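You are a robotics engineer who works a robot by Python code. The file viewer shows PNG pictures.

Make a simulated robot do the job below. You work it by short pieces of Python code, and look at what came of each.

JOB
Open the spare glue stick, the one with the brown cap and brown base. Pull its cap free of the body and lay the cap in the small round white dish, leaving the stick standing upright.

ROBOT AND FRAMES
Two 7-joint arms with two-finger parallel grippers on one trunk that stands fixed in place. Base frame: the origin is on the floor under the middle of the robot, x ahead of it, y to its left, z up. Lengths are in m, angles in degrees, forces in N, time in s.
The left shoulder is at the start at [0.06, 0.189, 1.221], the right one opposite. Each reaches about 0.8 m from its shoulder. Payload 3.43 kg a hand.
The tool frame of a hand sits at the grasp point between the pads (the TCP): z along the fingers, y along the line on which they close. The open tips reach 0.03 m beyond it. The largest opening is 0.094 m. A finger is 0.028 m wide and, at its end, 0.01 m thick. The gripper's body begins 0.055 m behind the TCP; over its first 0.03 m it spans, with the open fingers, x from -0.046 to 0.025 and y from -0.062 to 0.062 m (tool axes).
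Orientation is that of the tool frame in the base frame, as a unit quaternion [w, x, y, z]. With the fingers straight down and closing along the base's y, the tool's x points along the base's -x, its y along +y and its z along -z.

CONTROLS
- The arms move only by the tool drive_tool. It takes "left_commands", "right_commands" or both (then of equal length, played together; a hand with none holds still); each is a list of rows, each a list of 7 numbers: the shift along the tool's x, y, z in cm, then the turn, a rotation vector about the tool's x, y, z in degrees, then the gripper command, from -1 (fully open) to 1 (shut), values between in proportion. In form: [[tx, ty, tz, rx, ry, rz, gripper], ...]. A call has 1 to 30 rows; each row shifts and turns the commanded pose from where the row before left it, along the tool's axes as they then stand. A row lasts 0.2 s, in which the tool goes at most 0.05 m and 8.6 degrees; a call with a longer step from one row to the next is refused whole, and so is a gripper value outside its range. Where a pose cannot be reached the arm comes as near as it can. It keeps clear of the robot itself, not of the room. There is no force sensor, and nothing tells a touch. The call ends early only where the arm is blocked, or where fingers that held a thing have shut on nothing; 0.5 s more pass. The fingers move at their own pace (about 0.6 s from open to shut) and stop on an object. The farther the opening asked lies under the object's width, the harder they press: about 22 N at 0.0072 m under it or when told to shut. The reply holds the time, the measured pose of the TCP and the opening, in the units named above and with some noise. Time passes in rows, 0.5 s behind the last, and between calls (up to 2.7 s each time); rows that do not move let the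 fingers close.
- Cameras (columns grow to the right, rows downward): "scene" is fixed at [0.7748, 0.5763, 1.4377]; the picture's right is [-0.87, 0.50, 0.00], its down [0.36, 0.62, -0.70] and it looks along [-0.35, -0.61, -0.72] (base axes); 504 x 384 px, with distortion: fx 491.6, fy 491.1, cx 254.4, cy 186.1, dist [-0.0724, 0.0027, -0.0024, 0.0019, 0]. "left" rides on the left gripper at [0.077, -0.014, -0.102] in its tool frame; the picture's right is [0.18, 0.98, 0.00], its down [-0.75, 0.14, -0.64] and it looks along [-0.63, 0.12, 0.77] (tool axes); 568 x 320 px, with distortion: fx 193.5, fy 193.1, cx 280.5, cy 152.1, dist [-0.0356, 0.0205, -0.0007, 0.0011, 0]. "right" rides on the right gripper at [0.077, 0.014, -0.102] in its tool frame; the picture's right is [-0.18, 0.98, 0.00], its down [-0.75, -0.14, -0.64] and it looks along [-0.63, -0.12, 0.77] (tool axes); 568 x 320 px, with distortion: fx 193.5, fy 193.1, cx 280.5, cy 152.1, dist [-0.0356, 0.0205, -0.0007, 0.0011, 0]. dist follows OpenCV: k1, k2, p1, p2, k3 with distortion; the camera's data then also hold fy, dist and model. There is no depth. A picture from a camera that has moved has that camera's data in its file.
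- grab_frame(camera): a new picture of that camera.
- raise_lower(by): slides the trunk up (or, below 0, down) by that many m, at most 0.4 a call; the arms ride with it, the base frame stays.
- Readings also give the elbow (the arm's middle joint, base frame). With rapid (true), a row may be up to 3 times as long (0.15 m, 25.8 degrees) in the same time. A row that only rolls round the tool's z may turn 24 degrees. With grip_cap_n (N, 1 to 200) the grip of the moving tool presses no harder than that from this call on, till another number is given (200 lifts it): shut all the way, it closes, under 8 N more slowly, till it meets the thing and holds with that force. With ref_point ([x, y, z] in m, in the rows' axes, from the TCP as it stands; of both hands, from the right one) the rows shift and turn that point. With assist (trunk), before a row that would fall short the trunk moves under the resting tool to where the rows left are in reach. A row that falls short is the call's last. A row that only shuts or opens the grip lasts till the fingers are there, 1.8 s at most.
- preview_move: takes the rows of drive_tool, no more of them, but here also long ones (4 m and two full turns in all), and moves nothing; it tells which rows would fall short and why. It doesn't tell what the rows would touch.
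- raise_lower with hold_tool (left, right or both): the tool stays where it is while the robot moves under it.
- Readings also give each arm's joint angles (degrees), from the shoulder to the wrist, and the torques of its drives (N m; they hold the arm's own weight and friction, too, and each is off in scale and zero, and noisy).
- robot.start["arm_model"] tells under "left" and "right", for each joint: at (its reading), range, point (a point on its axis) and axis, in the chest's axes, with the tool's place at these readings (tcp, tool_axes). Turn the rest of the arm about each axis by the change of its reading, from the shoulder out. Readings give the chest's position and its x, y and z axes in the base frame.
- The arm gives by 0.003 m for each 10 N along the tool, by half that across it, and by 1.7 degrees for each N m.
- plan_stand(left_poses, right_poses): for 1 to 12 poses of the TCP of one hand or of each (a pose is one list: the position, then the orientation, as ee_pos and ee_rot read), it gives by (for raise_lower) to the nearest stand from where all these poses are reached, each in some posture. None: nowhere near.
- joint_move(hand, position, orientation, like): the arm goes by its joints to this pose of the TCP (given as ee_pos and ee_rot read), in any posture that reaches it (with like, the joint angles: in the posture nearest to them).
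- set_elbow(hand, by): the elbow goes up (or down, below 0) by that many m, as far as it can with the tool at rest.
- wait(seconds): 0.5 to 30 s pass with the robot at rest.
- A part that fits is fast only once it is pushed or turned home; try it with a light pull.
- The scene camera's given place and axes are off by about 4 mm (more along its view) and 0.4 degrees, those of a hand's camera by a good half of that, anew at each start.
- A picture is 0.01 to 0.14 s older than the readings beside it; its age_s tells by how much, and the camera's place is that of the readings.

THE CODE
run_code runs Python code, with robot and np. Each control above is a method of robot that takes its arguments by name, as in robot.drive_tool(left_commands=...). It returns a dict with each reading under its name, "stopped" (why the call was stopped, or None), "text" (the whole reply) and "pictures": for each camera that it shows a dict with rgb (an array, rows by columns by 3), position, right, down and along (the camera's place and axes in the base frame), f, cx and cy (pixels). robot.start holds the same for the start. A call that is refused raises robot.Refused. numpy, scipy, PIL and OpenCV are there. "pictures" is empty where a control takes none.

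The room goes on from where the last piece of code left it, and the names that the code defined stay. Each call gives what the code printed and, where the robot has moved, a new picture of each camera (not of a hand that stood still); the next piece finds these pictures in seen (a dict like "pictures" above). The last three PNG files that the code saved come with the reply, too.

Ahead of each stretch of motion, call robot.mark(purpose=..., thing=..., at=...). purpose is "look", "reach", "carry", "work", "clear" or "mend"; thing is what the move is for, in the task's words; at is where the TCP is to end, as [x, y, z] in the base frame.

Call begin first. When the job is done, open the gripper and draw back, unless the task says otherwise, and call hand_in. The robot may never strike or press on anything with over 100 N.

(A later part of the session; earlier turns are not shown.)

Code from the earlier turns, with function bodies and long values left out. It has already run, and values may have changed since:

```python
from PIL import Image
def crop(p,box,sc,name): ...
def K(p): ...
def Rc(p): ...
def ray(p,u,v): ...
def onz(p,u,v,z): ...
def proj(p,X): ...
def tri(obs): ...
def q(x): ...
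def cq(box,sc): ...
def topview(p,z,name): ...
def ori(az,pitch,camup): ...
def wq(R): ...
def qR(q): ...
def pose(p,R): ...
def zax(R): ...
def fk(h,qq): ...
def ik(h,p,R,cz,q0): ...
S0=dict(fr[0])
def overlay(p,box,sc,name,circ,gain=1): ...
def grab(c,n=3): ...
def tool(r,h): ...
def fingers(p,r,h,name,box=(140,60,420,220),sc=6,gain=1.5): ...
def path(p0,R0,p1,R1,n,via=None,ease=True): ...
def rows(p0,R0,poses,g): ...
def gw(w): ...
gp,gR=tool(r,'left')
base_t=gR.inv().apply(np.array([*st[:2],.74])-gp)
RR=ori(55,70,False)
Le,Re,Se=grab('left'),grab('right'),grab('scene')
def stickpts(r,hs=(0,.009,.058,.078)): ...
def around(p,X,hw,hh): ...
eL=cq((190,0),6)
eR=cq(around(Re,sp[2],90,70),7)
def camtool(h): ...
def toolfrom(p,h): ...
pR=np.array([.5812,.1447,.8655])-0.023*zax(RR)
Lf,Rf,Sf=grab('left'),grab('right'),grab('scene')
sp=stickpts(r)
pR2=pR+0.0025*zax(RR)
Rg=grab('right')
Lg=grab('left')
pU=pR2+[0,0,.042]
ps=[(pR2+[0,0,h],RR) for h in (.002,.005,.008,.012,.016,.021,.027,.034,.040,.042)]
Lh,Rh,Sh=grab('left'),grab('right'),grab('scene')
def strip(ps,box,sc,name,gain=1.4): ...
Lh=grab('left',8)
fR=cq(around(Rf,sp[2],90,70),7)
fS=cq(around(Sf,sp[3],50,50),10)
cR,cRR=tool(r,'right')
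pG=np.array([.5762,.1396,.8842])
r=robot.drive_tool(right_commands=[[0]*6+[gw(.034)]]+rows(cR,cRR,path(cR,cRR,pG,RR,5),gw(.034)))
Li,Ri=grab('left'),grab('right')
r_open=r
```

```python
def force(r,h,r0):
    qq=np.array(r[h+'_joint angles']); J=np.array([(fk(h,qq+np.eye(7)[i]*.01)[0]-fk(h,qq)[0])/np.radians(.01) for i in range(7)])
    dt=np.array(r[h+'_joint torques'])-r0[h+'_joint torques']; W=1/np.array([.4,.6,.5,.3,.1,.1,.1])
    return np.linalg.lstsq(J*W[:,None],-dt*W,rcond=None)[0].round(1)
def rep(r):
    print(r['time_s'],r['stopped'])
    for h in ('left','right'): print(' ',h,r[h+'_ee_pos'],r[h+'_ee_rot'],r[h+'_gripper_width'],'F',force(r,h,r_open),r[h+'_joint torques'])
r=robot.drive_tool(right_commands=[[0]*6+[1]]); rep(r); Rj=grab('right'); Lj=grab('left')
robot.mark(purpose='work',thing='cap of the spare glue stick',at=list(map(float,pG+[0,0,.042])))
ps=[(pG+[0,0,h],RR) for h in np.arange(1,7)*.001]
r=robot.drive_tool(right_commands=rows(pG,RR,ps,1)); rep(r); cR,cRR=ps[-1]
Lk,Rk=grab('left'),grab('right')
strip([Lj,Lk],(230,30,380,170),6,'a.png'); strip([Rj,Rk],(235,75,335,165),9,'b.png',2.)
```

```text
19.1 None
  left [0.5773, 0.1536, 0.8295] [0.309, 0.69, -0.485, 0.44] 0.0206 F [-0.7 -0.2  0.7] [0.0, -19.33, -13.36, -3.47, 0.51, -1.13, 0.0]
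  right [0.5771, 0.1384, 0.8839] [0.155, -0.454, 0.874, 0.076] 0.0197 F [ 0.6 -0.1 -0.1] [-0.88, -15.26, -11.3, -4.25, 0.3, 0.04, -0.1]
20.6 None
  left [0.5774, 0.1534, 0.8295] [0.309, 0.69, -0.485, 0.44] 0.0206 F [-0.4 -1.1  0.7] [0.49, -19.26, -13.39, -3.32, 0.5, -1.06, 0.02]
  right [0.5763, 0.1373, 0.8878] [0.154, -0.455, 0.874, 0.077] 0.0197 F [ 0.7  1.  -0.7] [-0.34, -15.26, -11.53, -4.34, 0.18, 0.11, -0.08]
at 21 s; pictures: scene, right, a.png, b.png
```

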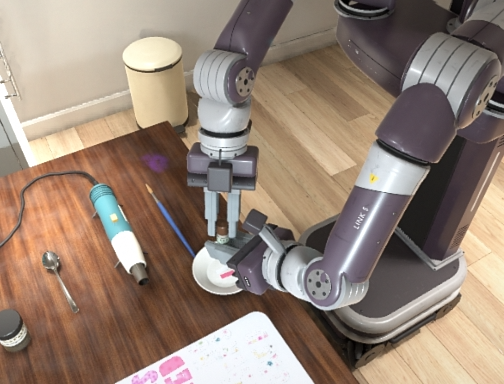

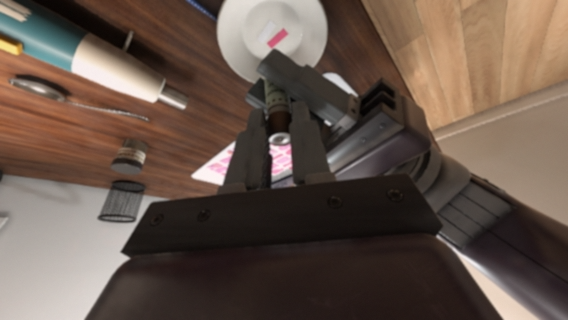

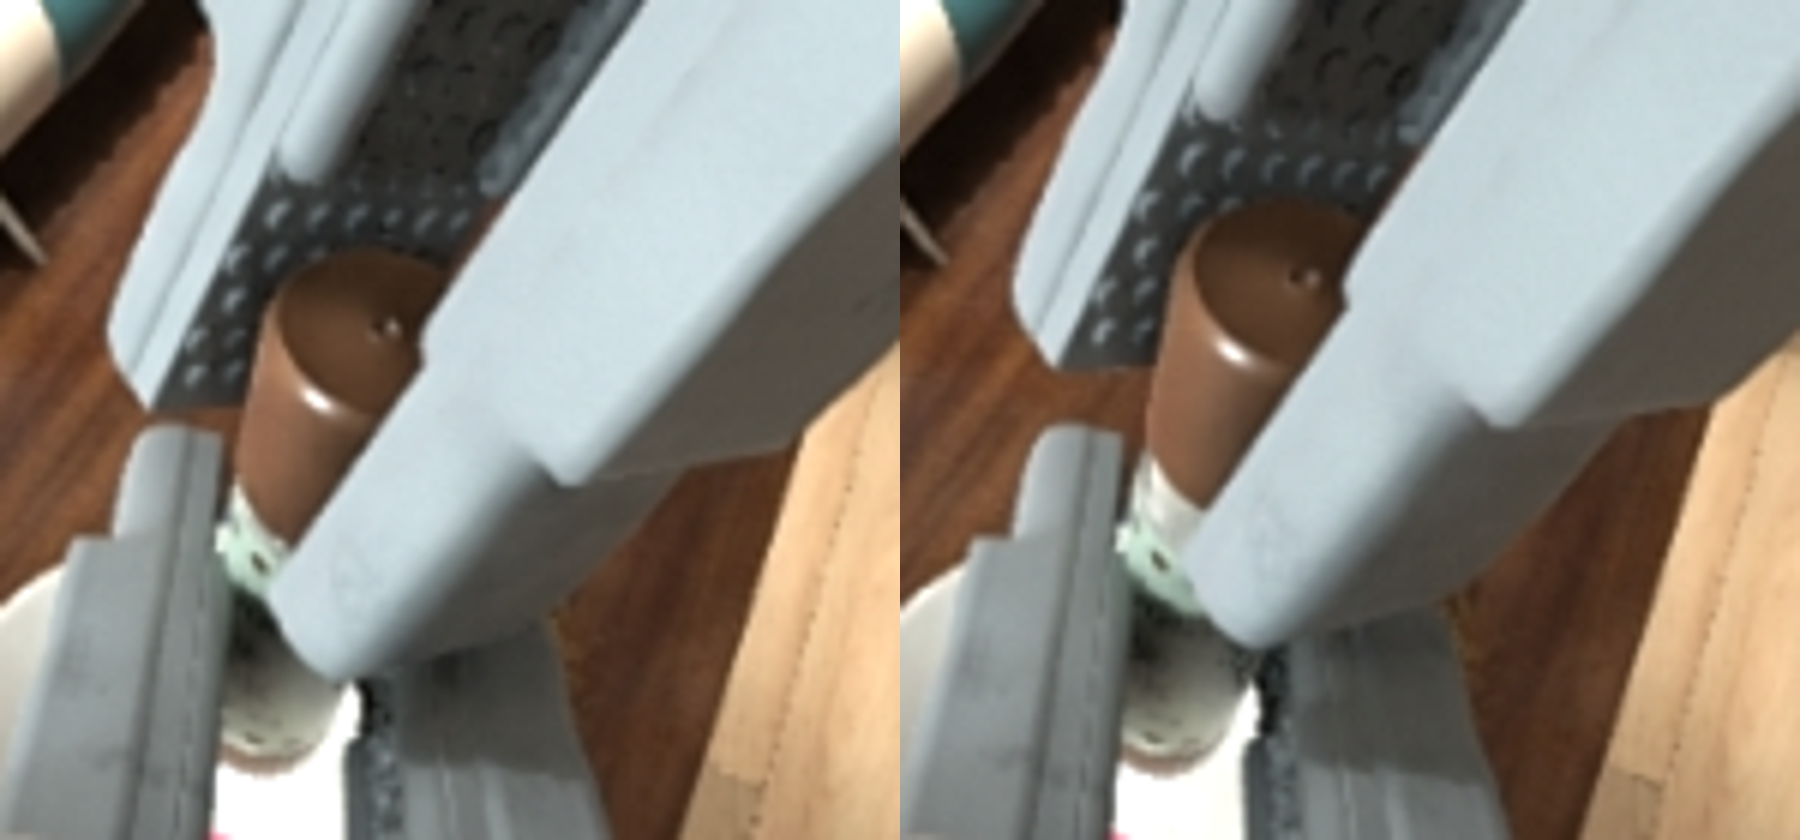

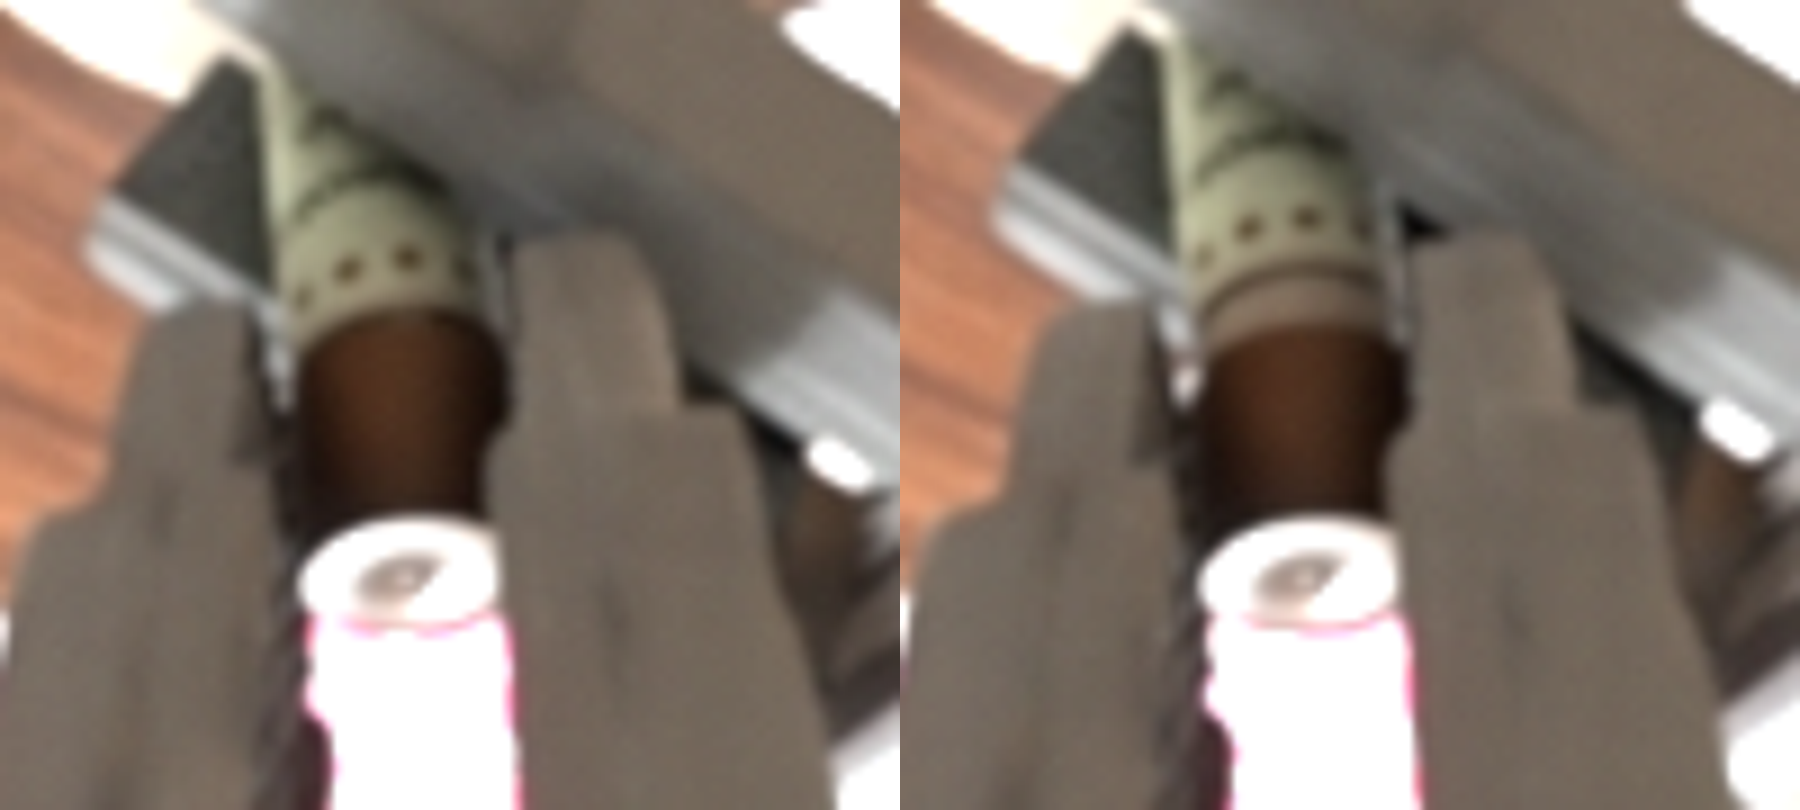

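```python
ps=[(pG+[0,0,h],RR) for h in (.009,.013,.018,.024,.031,.036)]
robot.mark(purpose='work',thing='cap of the spare glue stick',at=list(map(float,ps[-1][0])))
r=robot.drive_tool(right_commands=rows(cR,RR,ps,1)); rep(r); cR,cRR=ps[-1]
Lm,Rm,Sm=grab('left',5),grab('right',5),grab('scene',5)
sp=stickpts(r,(0,.009,.058,.07))
overlay(Lm,(230,30,350,180),8,'a.png',[(x,.0095) for x in sp],1.3)
overlay(Rm,(230,40,340,160),9,'b.png',[(x,.0095) for x in sp],1.6)
overlay(Sm,(185,200,265,280),12,'c.png',[(x,.0095) for x in sp],1.)
```

```text
22.2 None
  left [0.5774, 0.1535, 0.8295] [0.308, 0.691, -0.484, 0.44] 0.0206 F [-0.3 -0.2  0.5] [0.07, -19.33, -13.09, -3.33, 0.51, -1.19, 0.01]
  right [0.5764, 0.1391, 0.9189] [0.155, -0.455, 0.874, 0.076] 0.0197 F [ 0.5  0.1 -0.8] [-0.69, -15.06, -11.68, -4.78, 0.3, 0.03, -0.08]
at 22 s; pictures: scene, right, a.png, b.png, c.png
```

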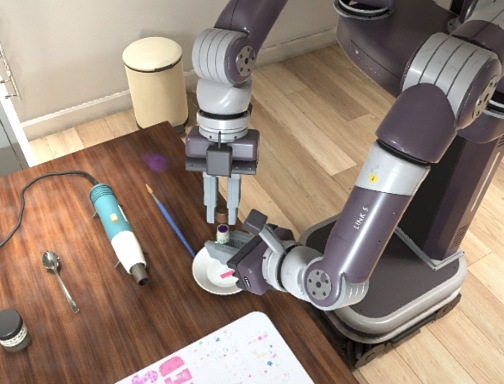

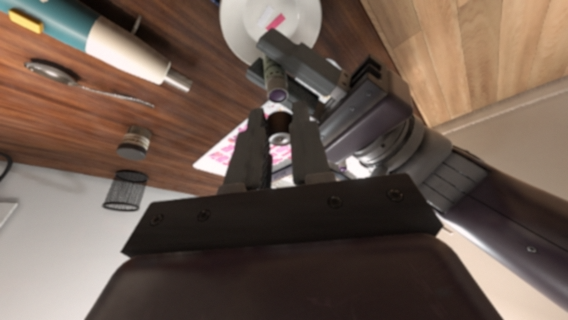

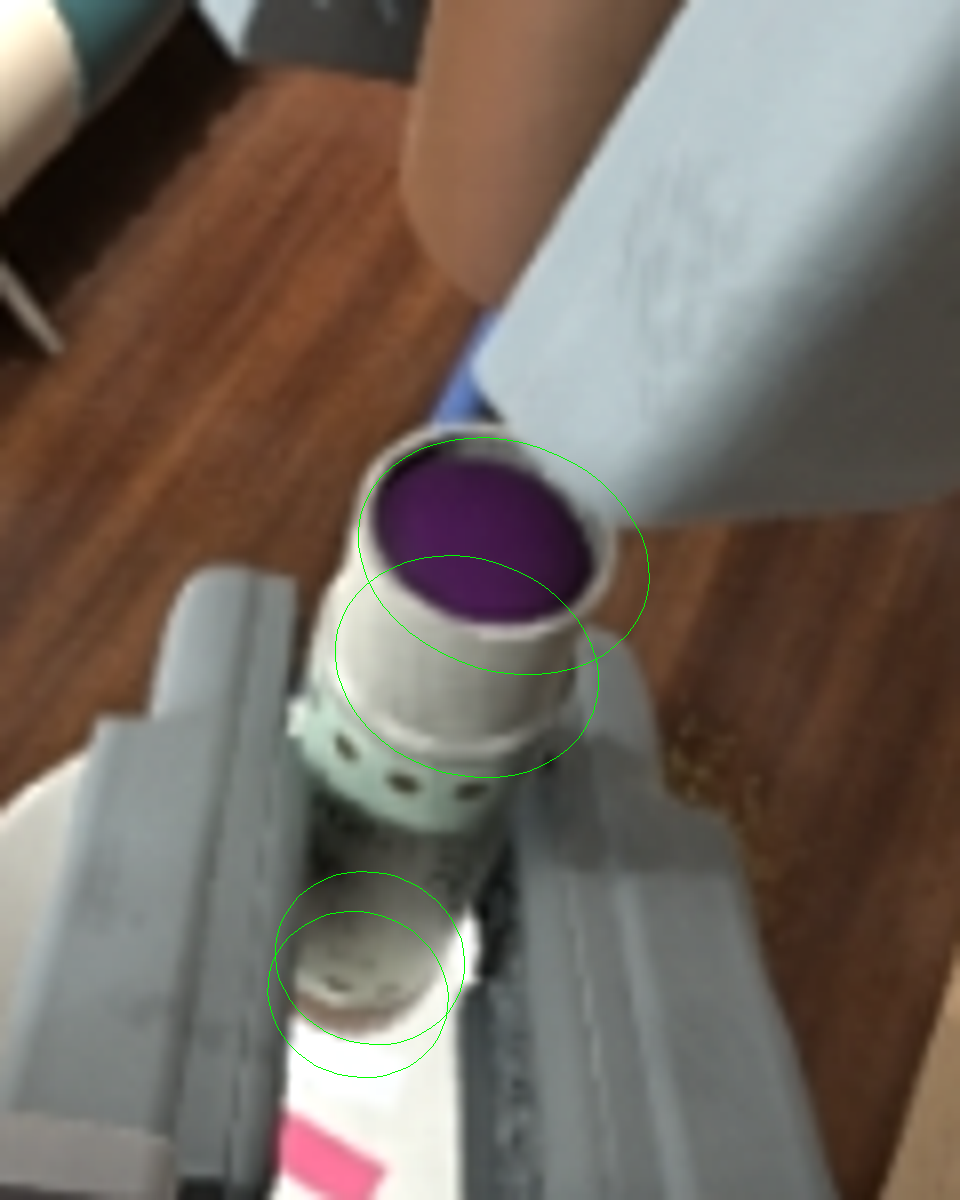

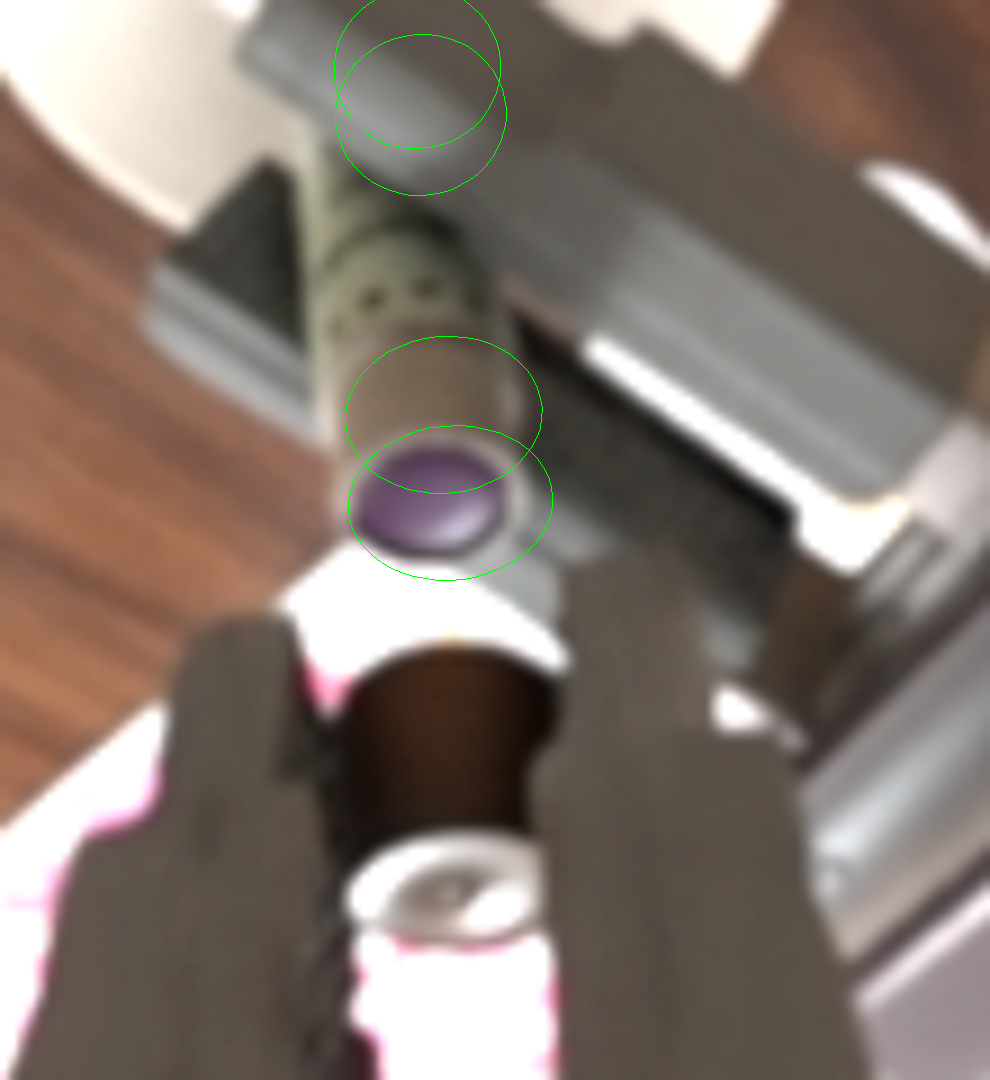

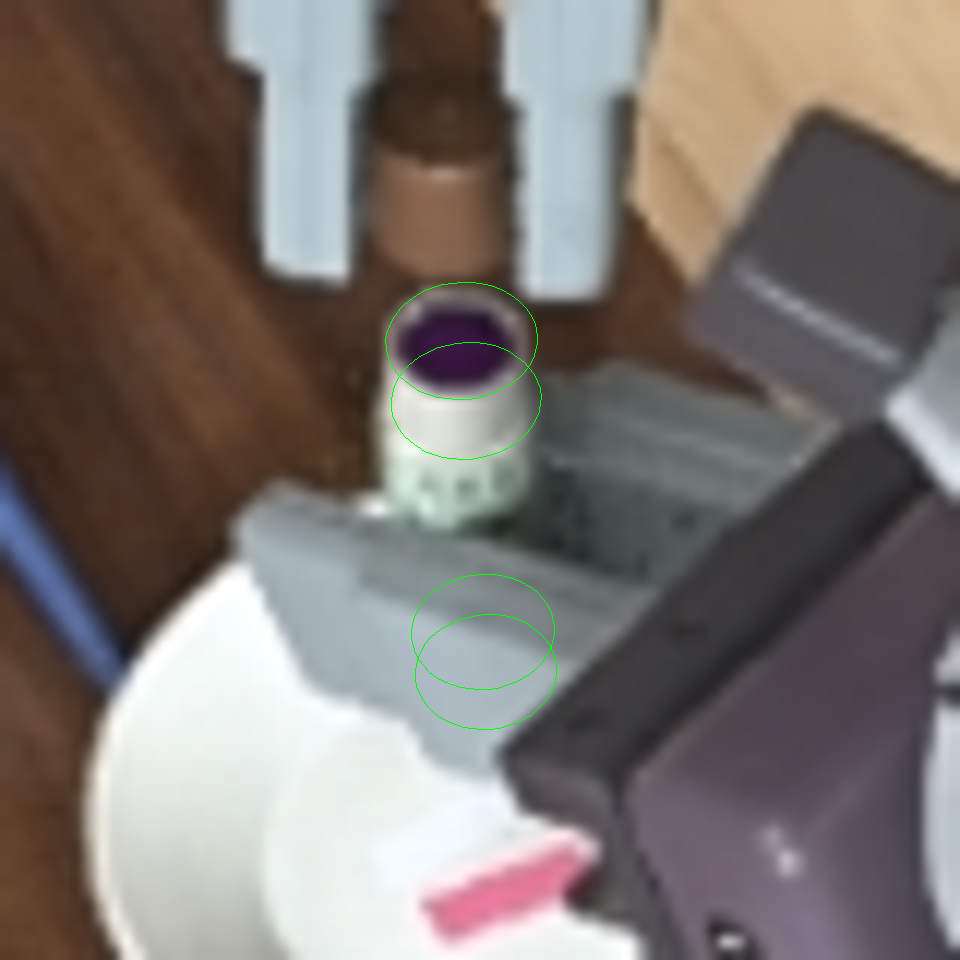

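```python
cL,cRL=tool(r,'left')
base2=base_t+gR.inv().apply([.0015*.819,-.0015*.574,.0005])
RL3=ori(-42,26.8,True); pL3=np.array([.7308,.1625,.74])-RL3.apply(base2); hov=pL3+[0,0,.008]
t,R=tool(r,'right'); cap_t=R.inv().apply(np.array([.5817,.1456,.8545])-[.5771,.1384,.8839]); print(cap_t)
RD=ori(55,76,False); pD=np.array([.582,.141,.747])-RD.apply(cap_t); hovR=pD+[0,0,.02]; print(pL3,pD)
lp=path(cL,cRL,hov,RL3,12,via=[cL+[.06,.015,0],hov+[0,0,.055]])
rp=[(cR,RR)]*6+path(cR,RR,hovR,RD,9)
lw=rows(cL,cRL,lp+[lp[-1]]*3,1); rr=rows(cR,RR,rp,1)
pv=robot.preview_move(left_commands=lw,right_commands=rr)['text']; print(pv)
assert 'every row' in pv
robot.mark(purpose='carry',thing='spare glue stick back to its place, and its cap to the white dish',at=list(map(float,pL3)))
r=robot.drive_tool(left_commands=lw,right_commands=rr); print(hov,hovR,wq(RL3),r['text'])
Ln,Rn,Sn=grab('left'),grab('right'),grab('scene')
overlay(Ln,(230,50,350,180),8,'a.png',[],1.6)
overlay(Rn,(170,20,400,190),6,'b.png',[([.583,.142,.747],.03),([.582,.145,.767],.054)],1.2)
overlay(Sn,(110,210,290,350),7,'c.png',[],1.)
```

```text
[0.002  0.0006 0.0305]
[0.7238 0.1688 0.7732] [0.5794 0.1362 0.7771]
every row is in reach
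[0.7238 0.1688 0.7812] [0.5794 0.1362 0.7971] [0.18777975471313377, 0.7951555944364205, -0.305231634961349, 0.48918298557406914] time_s: 25.6
left_ee_pos: [0.7246, 0.1673, 0.7816]
left_ee_rot: [0.187, 0.795, -0.306, 0.49]
left_gripper_width: 0.0206
left_joint angles: [10.8, 84.3, 8.6, 40.0, -86.8, -45.4, -125.4]
left_joint torques: [0.16, -21.47, -15.43, -5.2, 0.45, -0.92, 0.06]
left_elbow: [0.3679, 0.2483, 1.0349]
right_ee_pos: [0.5802, 0.1352, 0.7952]
right_ee_rot: [0.109, -0.458, 0.88, 0.056]
right_gripper_width: 0.0197
right_joint angles: [-30.0, 70.1, 13.7, 35.7, 8.0, 47.7, -29.7]
right_joint torques: [-0.33, -16.69, -11.12, -3.97, 0.24, -0.02, -0.13]
right_elbow: [0.3303, -0.032, 1.1043]
left joints allow a turn about the tool's z of: [60.0, -300.0]
right joints allow a turn about the tool's z of: [200.0, -140.0]
trunk travel left (down, up): [-0.635, 0.355]
chest position: [0.0036, 0.0011, 1.0627]
chest axes: [[1.0, 0.0, -0.0029], [0.0, 1.0, -0.0012], [0.0029, 0.0012, 1.0]]
at 26 s; pictures: scene, right, left, a.png, b.png, c.png
```

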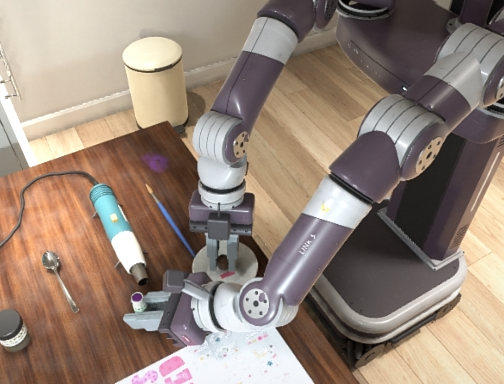

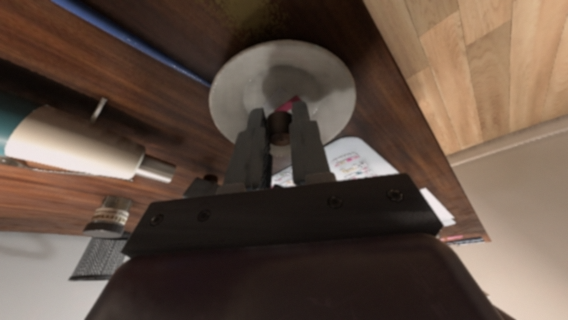

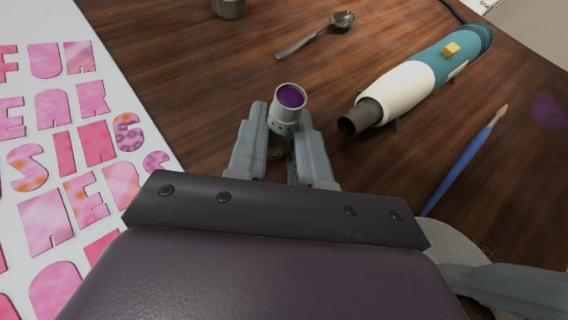

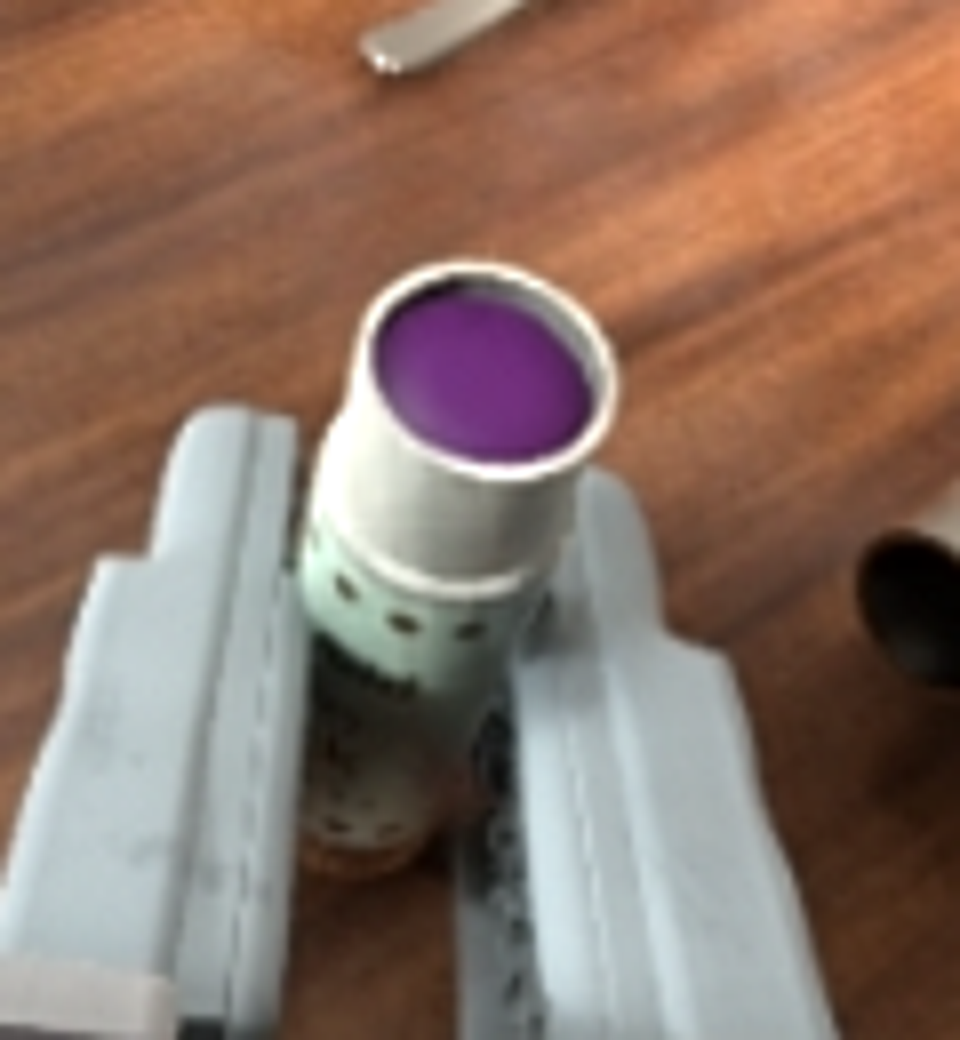

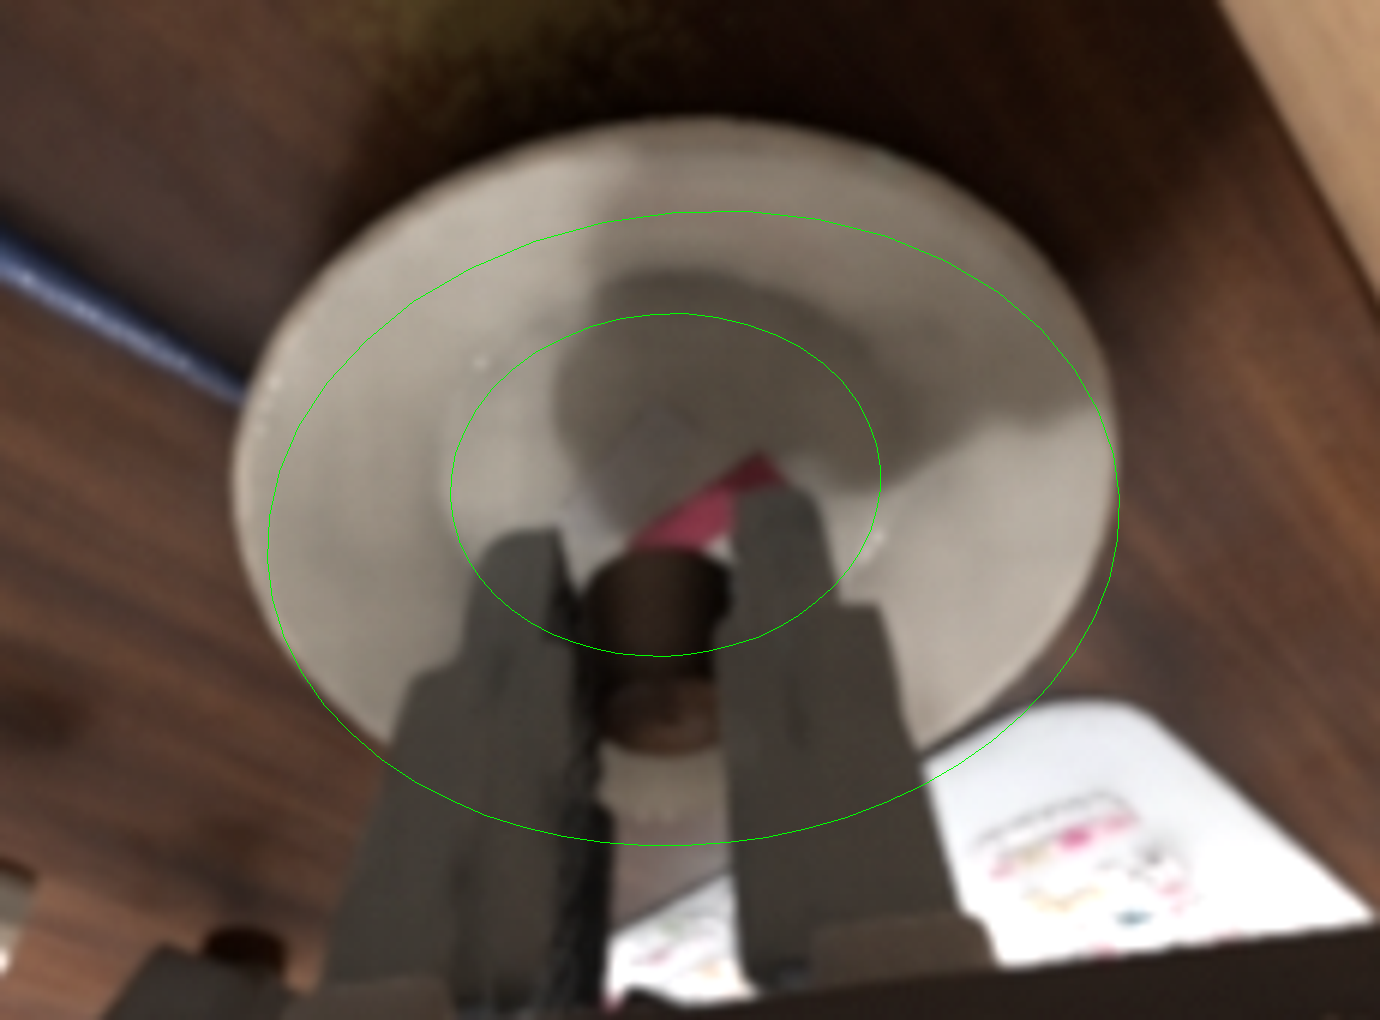

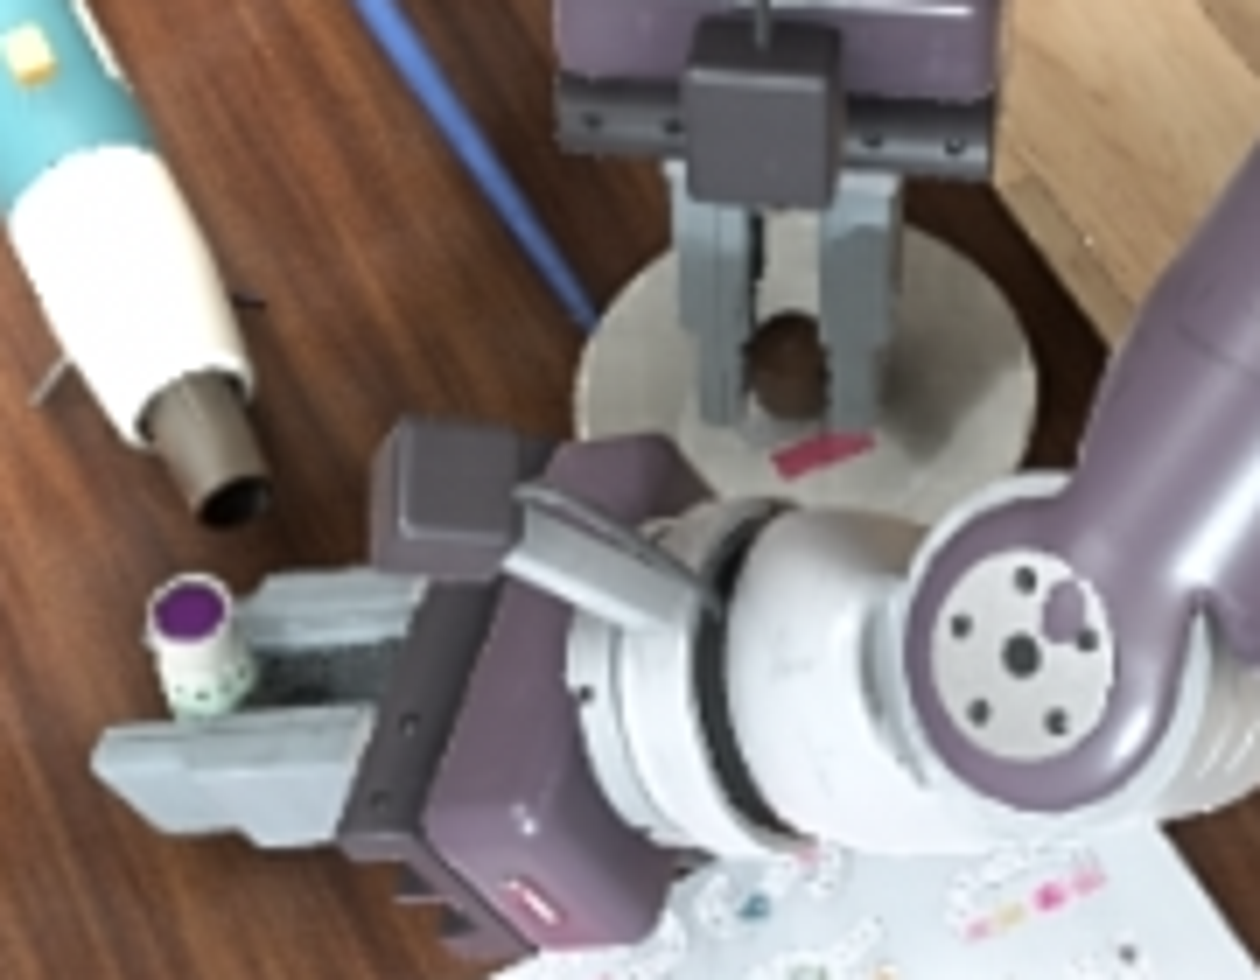

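```python
X,e=tri([(S0,*cq((180,225),10)(530,447)),(Rn,*cq((170,20),6)(760,451)),(Re,*eR(640,5))]); print(X,e)
fz=float(np.clip(X[2],.745,.748))
r_h=r
dL=np.array([0,0,pL3[2]-0.001-r['left_ee_pos'][2]]); dR=np.array([-.001,-.001,fz+.0335-r['right_ee_pos'][2]])
robot.mark(purpose='carry',thing='cap into the white dish, spare glue stick onto the table',at=list(map(float,np.array(r['right_ee_pos'])+dR)))
r=robot.drive_tool(left_commands=rows(hov,RL3,path(hov,RL3,hov+dL,RL3,4),1),right_commands=rows(hovR,RD,path(hovR,RD,hovR+dR,RD,4),1))
r_open=r_h; rep(r)
Lo,Ro,So=grab('left'),grab('right'),grab('scene')
strip([Ln,Lo],(230,50,350,180),7,'a.png',2.);strip([Rn,Ro],(220,60,340,180),7,'b.png',2.)
```

```text
[0.5674 0.1438 0.7466] [np.float64(0.0004364532585206176), np.float64(0.0006400261870854181), np.float64(0.0006646029908640948)]
27.0 None
  left [0.7244, 0.1682, 0.774] [0.188, 0.794, -0.306, 0.49] 0.0205 F [-0.6  0.8  3.8] [-0.45, -20.2, -12.96, -3.69, 0.17, -0.6, 0.04]
  right [0.5784, 0.1343, 0.7808] [0.11, -0.458, 0.88, 0.057] 0.0197 F [ 0.3  0.6 -0.8] [-0.29, -16.35, -11.5, -4.37, 0.16, 0.09, -0.08]
at 27 s; pictures: scene, right, left, a.png, b.png
```

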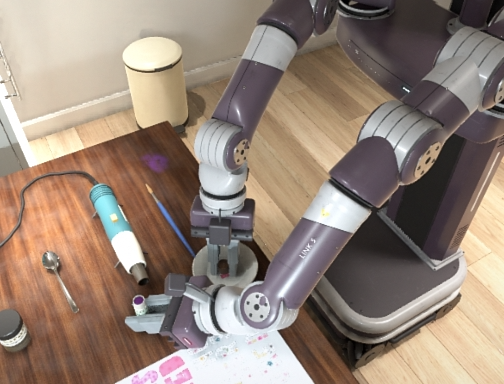

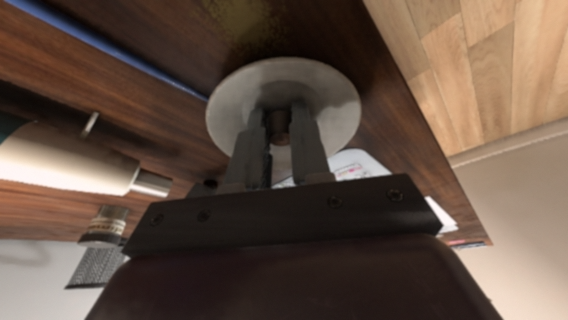

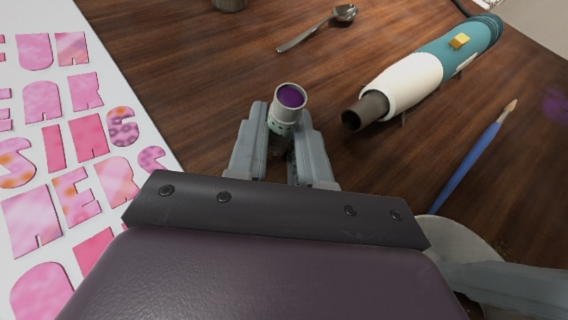

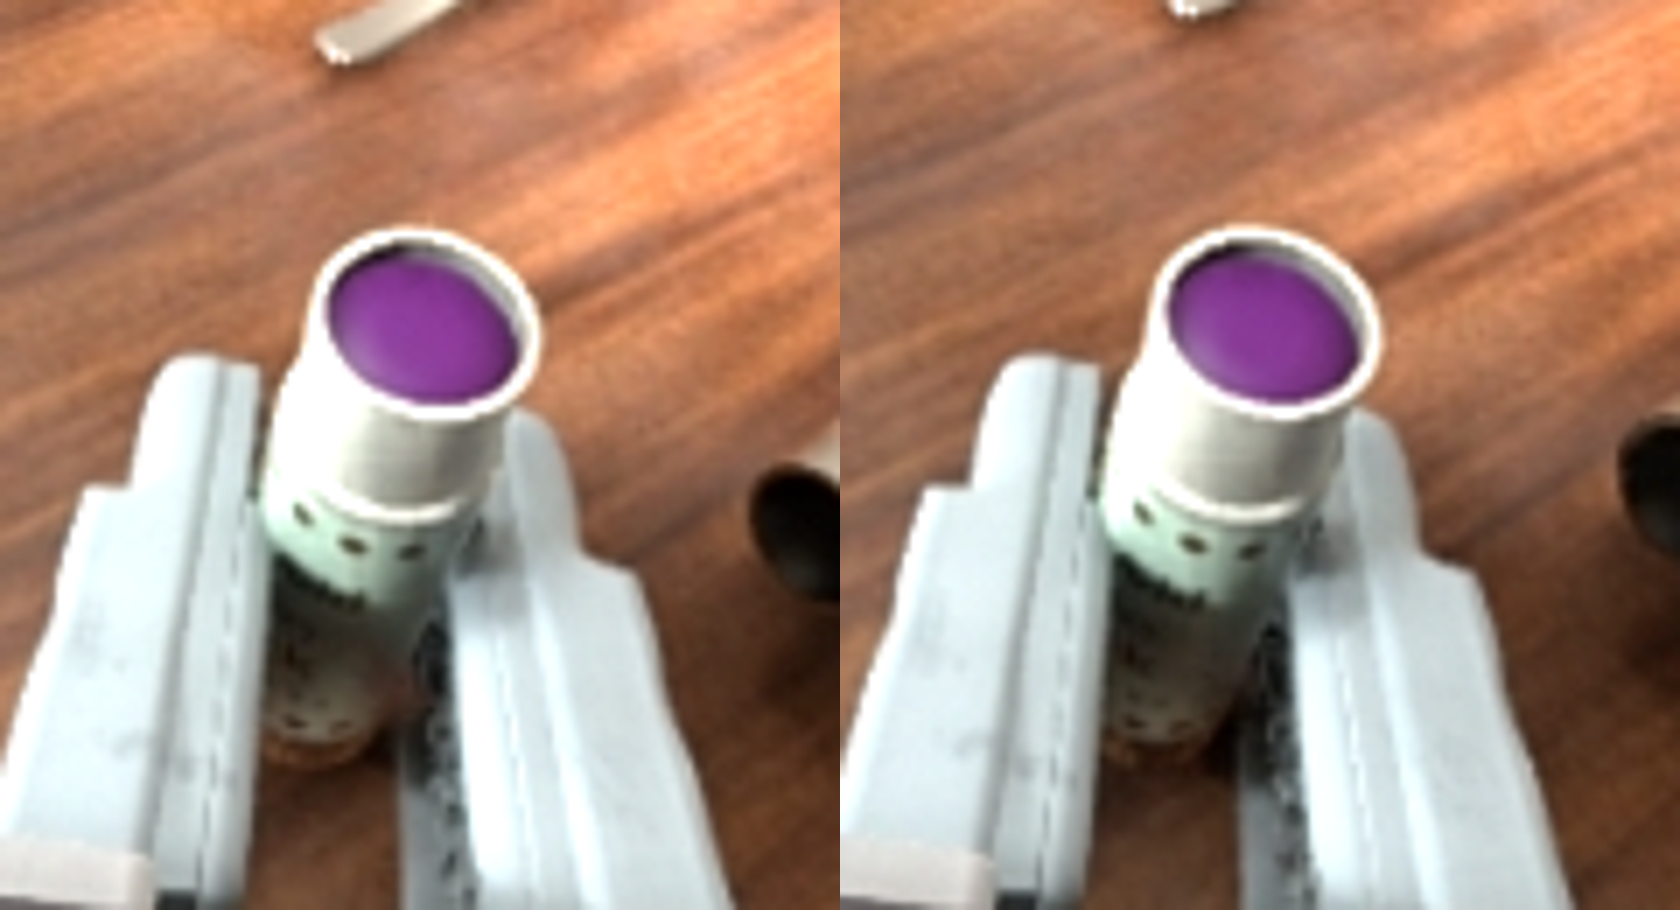

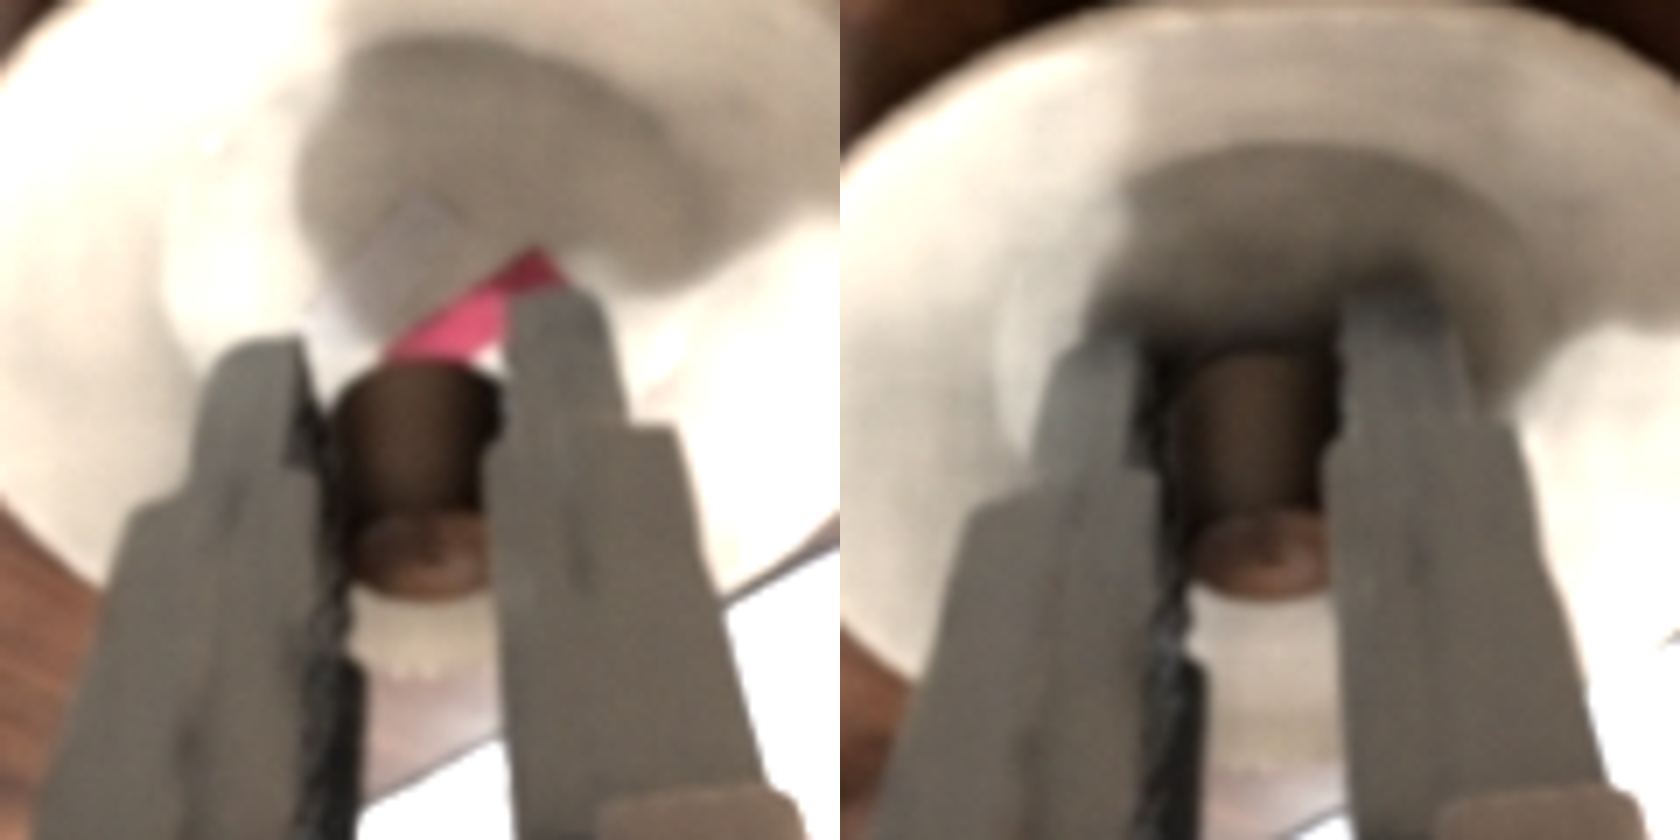

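```python
cL=hov+dL; cR=hovR+dR
eLp=cL-0.085*zax(RL3)+[0,0,.05]; eRp=np.array([.52,.03,.90])
robot.mark(purpose='clear',thing='spare glue stick and its cap',at=list(map(float,eLp)))
r=robot.drive_tool(left_commands=[[0]*6+[gw(w)] for w in (.024,.044)],right_commands=[[0]*6+[gw(w)] for w in (.023,.030)]); rep(r)
Lp=grab('left'); Rp=grab('right')
assert r['left_gripper_width']>.04 and r['right_gripper_width']>.027
lw=rows(cL,RL3,path(cL,RL3,eLp,RL3,8,via=[cL-0.06*zax(RL3)]),gw(.044))
rr=rows(cR,RD,path(cR,RD,eRp,RD,8,via=[cR+[0,0,.05],cR+[0,0,.10]]),[gw(w) for w in (.03,.03,.03,.045,.06,.06,.06,.06)])
r=robot.drive_tool(left_commands=lw,right_commands=rr); rep(r)
Lq,Rq,Sq=grab('left'),grab('right'),grab('scene')
strip([S0,Sq],(0,130,290,384),3,'a.png',1.); strip([Lq],(0,0,568,320),3,'b.png',1.2); strip([Rq],(0,0,568,320),3,'c.png',1.3)
```

```text
27.8 None
  left [0.7247, 0.1673, 0.772] [0.189, 0.794, -0.306, 0.49] 0.044 F [-1.4  0.5  1. ] [-0.19, -21.92, -15.16, -4.83, 0.51, -0.77, 0.04]
  right [0.5787, 0.1339, 0.7804] [0.109, -0.458, 0.88, 0.056] 0.0301 F [0.2 0.2 0.2] [-0.47, -16.51, -10.9, -3.88, 0.18, 0.05, -0.12]
30.0 None
  left [0.6677, 0.2185, 0.8602] [0.189, 0.794, -0.305, 0.49] 0.044 F [ 2.2  0.3 -0.2] [0.19, -20.82, -14.54, -4.02, 0.46, -1.16, 0.0]
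  right [0.5193, 0.0273, 0.8998] [0.11, -0.458, 0.88, 0.056] 0.0604 F [-0.5 -1.   4.3] [-0.99, -11.98, -10.86, -3.82, 0.13, 0.17, -0.07]
at 30 s; pictures: scene, right, left, a.png, b.png, c.png
```

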